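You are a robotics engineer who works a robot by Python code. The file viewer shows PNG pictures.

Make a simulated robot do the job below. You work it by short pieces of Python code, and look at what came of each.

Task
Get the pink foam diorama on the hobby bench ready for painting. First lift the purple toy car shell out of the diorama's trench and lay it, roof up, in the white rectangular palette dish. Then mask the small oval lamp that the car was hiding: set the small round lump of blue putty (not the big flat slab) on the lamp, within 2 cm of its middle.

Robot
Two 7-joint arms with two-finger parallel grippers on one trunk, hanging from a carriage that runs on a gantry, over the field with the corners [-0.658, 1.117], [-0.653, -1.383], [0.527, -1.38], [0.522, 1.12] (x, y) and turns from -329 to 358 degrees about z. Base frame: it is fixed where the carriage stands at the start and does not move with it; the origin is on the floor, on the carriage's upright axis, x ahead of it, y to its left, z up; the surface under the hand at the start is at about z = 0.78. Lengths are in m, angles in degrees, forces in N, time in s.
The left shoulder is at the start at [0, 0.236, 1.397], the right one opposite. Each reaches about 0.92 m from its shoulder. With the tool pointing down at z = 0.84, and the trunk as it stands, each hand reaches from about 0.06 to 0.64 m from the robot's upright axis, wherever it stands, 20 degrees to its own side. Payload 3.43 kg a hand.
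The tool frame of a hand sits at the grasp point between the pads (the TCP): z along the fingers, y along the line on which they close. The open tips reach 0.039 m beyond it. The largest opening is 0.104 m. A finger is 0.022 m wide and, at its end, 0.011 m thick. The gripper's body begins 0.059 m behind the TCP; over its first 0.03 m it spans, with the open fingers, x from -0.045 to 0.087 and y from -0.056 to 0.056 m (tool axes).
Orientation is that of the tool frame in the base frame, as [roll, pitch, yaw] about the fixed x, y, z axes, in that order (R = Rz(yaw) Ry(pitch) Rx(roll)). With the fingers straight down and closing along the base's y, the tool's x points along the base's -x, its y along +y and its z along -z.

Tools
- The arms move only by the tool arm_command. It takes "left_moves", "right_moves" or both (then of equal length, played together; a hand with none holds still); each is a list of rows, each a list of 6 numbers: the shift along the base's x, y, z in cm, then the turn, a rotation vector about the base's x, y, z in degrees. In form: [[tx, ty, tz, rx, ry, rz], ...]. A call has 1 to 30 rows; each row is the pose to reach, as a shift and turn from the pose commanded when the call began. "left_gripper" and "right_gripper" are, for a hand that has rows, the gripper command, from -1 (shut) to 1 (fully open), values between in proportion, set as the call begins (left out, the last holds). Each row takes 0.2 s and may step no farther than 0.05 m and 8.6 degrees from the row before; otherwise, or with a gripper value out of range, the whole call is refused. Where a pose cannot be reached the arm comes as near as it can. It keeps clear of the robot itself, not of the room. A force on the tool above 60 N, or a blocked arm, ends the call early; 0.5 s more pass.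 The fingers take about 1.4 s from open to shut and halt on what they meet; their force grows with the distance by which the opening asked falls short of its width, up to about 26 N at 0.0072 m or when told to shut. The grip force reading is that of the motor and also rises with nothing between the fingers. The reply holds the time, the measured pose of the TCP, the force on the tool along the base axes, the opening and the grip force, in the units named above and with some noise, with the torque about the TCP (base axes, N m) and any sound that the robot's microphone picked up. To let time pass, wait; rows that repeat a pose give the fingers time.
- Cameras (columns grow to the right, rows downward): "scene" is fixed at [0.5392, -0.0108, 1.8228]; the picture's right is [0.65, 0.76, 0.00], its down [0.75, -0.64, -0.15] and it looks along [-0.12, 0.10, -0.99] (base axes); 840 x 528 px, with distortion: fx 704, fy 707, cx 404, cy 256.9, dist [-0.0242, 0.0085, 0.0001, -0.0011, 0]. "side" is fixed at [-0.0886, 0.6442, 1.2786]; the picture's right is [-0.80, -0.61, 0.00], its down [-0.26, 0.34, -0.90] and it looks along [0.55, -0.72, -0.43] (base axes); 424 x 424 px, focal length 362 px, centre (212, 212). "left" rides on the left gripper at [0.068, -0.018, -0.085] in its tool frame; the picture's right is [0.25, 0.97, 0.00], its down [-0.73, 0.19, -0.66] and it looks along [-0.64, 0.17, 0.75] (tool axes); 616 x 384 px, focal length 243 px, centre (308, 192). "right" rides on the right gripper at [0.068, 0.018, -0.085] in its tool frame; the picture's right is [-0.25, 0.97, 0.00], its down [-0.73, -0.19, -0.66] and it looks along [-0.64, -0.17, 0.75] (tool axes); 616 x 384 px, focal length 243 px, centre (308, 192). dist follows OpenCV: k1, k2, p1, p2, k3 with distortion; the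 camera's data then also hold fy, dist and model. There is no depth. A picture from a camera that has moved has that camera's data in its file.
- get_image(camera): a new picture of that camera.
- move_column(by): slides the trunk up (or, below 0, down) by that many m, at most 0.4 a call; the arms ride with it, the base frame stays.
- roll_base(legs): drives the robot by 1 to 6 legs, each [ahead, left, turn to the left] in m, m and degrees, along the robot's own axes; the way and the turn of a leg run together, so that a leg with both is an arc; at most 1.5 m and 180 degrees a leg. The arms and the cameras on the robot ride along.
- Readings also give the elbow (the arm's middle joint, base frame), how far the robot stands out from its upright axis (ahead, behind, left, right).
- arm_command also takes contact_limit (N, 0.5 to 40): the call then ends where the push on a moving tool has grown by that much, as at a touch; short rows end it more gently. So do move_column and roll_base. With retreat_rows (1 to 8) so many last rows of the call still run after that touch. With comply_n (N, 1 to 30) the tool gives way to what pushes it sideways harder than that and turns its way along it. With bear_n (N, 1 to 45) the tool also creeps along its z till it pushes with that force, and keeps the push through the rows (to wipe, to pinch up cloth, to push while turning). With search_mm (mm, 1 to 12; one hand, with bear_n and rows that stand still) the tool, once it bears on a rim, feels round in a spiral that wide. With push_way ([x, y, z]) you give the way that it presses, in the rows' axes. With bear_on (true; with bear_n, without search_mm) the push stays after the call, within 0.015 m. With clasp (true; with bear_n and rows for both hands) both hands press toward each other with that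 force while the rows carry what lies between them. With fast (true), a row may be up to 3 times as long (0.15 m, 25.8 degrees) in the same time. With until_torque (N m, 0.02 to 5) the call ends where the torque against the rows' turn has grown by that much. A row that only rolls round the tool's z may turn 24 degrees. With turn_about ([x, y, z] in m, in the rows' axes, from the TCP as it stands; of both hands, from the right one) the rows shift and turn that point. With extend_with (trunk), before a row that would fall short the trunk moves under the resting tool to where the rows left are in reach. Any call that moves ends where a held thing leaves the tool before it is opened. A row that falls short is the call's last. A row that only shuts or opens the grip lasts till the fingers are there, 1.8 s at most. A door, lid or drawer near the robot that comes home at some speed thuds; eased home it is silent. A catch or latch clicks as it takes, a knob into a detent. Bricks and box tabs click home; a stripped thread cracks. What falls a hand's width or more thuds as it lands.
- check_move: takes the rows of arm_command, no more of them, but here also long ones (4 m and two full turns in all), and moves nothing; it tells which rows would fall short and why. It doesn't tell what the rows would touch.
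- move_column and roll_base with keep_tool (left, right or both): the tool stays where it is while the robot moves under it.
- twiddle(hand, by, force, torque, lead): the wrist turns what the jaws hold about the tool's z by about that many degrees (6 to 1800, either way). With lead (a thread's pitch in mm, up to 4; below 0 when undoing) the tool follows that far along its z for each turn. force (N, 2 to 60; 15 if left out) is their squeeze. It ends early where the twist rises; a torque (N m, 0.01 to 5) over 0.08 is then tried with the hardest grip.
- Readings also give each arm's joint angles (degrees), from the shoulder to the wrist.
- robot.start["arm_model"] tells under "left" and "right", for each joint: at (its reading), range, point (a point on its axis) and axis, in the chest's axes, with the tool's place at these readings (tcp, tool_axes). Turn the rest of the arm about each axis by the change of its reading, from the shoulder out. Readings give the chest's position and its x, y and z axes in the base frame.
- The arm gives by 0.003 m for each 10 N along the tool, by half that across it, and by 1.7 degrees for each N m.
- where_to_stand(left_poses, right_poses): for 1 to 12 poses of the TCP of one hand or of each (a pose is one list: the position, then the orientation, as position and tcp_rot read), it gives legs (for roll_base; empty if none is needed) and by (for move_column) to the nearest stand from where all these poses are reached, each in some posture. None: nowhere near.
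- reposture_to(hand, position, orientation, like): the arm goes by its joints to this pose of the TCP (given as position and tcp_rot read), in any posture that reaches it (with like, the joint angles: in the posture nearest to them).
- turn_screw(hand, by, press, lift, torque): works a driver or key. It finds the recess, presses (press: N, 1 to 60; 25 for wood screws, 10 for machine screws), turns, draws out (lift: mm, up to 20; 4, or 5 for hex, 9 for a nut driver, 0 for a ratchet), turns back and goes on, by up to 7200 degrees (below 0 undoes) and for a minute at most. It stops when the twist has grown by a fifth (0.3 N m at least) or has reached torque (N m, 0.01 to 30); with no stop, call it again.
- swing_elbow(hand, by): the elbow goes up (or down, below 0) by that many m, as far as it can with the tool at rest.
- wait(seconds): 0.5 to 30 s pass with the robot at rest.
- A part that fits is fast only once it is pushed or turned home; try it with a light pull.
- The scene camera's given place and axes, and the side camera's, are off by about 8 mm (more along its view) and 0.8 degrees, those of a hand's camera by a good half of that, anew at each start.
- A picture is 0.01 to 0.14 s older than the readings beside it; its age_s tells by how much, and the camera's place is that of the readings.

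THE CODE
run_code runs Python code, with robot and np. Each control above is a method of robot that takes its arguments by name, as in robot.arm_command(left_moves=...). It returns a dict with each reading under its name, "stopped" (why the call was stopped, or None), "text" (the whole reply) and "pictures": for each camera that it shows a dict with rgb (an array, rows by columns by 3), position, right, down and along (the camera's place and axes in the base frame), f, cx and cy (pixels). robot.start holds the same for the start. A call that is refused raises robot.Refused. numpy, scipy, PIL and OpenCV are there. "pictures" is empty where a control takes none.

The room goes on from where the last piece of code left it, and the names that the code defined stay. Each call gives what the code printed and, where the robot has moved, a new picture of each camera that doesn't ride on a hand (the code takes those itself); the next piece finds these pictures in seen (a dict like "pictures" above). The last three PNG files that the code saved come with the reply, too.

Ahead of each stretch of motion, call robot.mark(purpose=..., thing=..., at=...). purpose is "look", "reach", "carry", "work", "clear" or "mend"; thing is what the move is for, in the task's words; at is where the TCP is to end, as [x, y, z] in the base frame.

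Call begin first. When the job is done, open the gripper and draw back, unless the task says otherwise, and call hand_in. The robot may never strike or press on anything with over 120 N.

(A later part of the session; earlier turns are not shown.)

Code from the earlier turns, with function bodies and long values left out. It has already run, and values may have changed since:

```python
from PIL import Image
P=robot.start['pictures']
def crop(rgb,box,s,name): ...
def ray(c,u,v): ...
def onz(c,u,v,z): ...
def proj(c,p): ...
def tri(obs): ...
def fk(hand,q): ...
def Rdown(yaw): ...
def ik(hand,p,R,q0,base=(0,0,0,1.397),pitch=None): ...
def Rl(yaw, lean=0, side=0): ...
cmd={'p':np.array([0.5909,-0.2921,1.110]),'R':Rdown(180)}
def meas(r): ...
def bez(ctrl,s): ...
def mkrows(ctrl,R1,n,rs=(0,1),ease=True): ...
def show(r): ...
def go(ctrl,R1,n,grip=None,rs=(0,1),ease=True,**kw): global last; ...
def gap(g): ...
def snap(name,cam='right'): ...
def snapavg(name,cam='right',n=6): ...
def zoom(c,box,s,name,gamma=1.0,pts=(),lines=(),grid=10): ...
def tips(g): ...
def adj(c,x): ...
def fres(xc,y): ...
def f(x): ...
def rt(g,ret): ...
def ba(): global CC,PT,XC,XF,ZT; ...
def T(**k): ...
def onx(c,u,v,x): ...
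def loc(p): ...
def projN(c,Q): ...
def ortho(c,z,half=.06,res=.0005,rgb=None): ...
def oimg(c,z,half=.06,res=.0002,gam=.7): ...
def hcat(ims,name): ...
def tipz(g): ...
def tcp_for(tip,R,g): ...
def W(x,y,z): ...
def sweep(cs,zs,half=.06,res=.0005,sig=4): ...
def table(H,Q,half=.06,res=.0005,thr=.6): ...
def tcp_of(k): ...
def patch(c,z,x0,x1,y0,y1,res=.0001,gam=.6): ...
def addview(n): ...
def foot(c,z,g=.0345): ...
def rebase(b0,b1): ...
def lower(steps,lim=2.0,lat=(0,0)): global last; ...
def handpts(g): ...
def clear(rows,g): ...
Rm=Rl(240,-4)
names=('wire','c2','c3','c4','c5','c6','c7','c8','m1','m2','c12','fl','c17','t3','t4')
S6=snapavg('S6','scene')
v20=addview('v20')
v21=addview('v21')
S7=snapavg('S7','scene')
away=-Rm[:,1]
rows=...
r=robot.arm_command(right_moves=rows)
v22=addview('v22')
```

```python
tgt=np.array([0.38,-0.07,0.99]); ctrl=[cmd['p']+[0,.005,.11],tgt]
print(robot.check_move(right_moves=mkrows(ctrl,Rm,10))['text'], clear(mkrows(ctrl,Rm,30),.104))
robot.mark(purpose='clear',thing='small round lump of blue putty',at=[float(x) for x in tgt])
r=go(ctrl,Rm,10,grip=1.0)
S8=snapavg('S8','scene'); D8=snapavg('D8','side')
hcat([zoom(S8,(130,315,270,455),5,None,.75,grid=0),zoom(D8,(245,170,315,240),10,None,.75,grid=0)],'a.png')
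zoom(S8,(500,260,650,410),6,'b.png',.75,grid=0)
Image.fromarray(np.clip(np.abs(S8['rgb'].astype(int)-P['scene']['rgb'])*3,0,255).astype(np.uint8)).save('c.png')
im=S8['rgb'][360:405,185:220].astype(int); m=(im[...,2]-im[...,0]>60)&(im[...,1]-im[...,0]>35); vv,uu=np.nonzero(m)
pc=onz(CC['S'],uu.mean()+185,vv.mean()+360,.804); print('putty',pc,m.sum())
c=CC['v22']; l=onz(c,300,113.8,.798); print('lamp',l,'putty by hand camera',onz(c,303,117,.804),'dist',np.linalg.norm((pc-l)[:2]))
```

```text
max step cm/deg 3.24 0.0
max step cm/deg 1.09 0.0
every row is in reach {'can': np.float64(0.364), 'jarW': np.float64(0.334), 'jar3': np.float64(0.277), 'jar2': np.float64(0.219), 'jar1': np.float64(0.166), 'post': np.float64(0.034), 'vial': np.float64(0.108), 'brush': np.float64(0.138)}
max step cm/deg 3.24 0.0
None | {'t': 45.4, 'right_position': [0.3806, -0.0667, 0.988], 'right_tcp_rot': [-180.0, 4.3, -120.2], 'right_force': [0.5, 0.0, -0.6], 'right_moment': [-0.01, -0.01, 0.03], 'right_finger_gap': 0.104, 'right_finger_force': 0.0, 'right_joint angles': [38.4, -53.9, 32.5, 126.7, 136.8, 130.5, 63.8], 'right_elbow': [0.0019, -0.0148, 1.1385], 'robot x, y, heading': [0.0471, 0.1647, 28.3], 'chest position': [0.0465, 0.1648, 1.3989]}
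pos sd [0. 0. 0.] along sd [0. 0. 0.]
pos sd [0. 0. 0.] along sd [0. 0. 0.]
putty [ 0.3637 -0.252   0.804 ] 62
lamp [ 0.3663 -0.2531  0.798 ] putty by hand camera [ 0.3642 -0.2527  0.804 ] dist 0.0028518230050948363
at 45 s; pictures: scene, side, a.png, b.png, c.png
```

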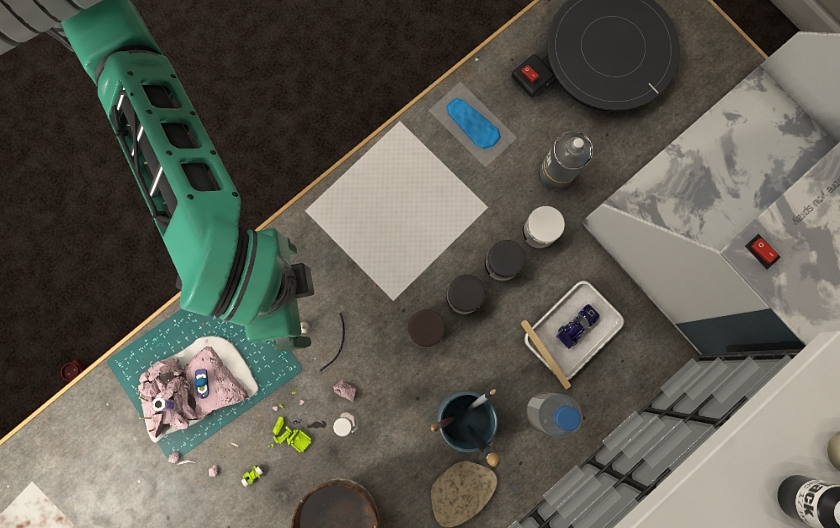

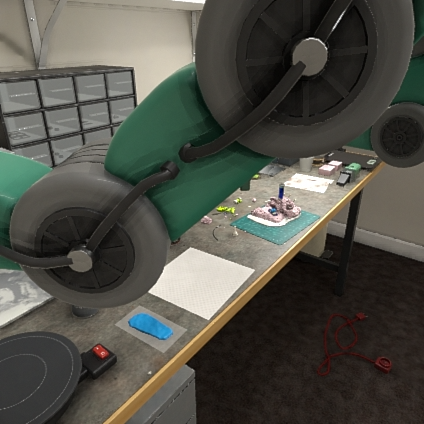

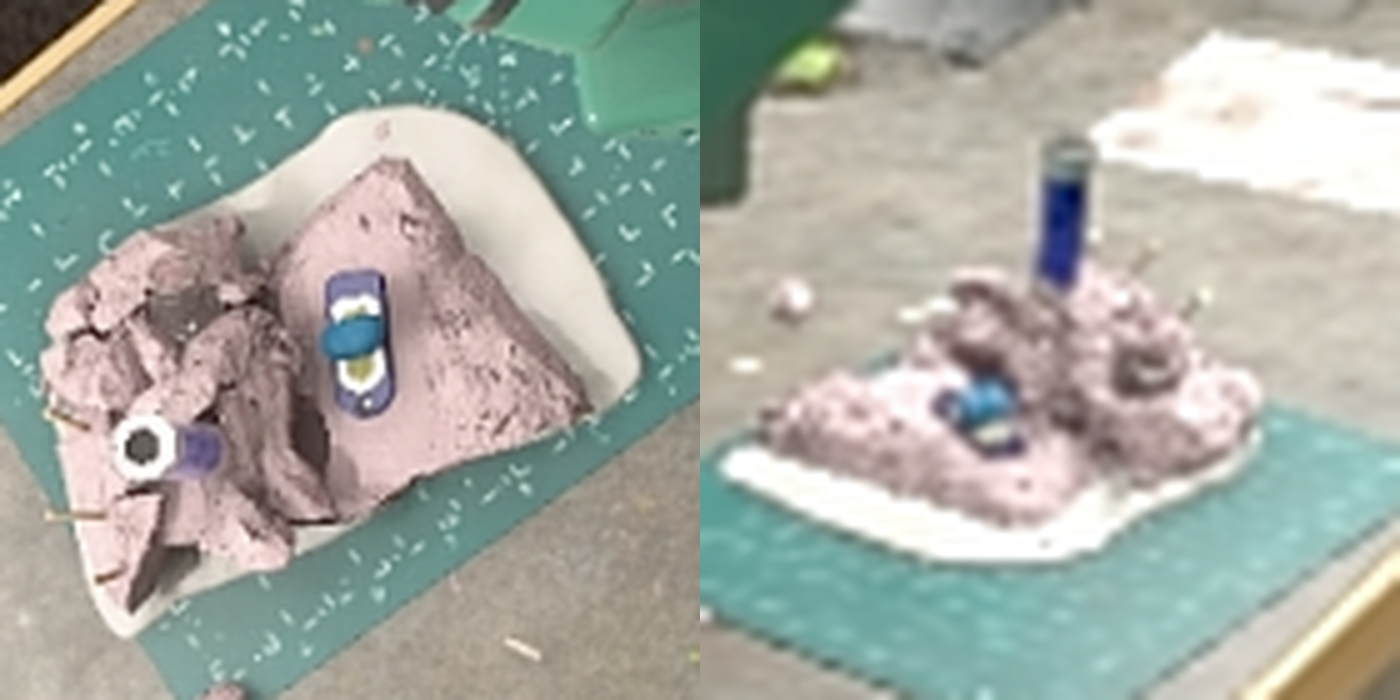

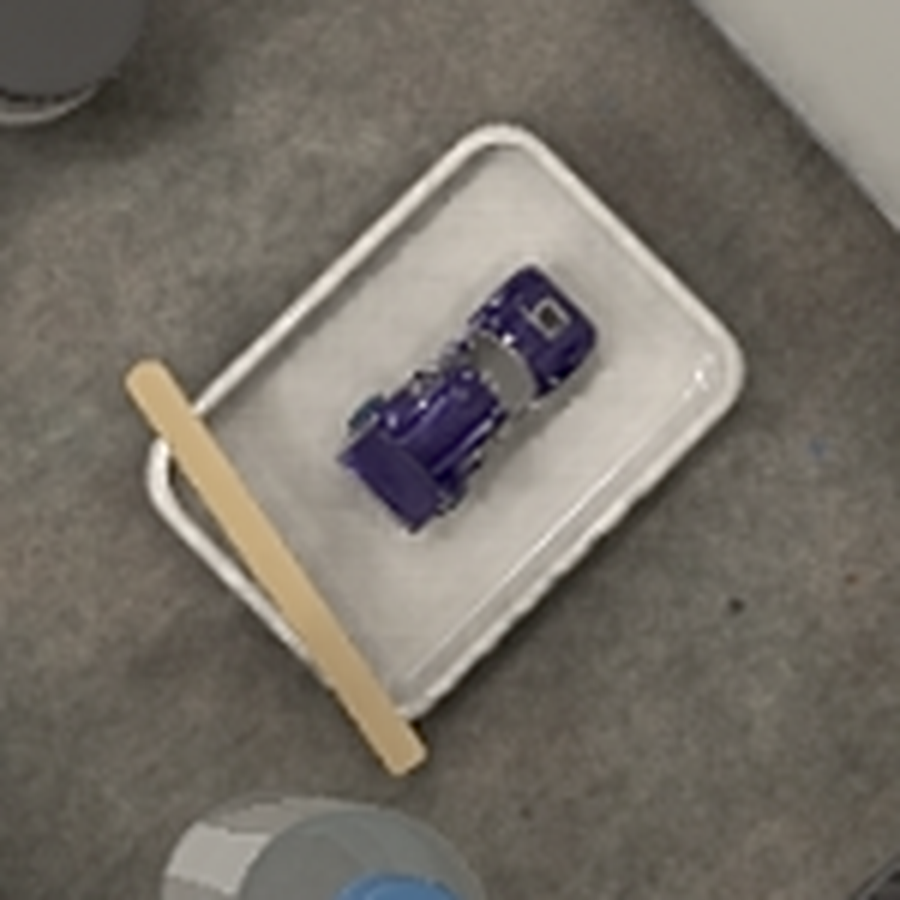

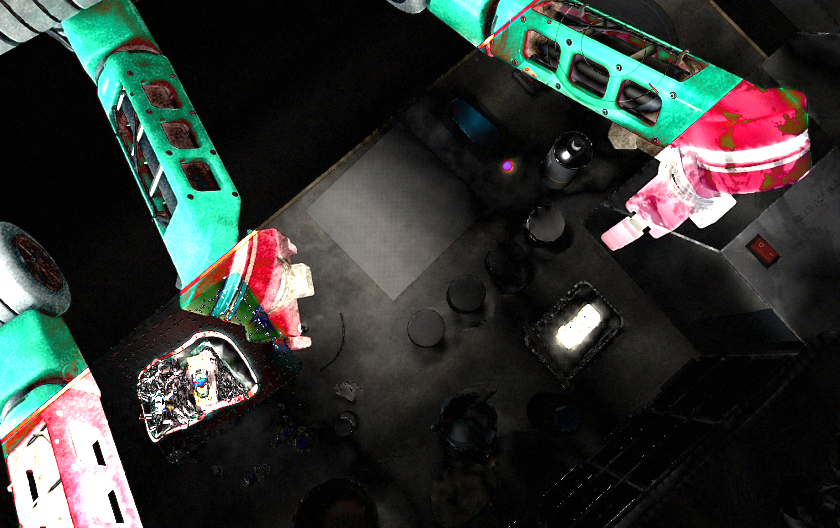

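Request:
hand_in()

```text
Handed in.
```

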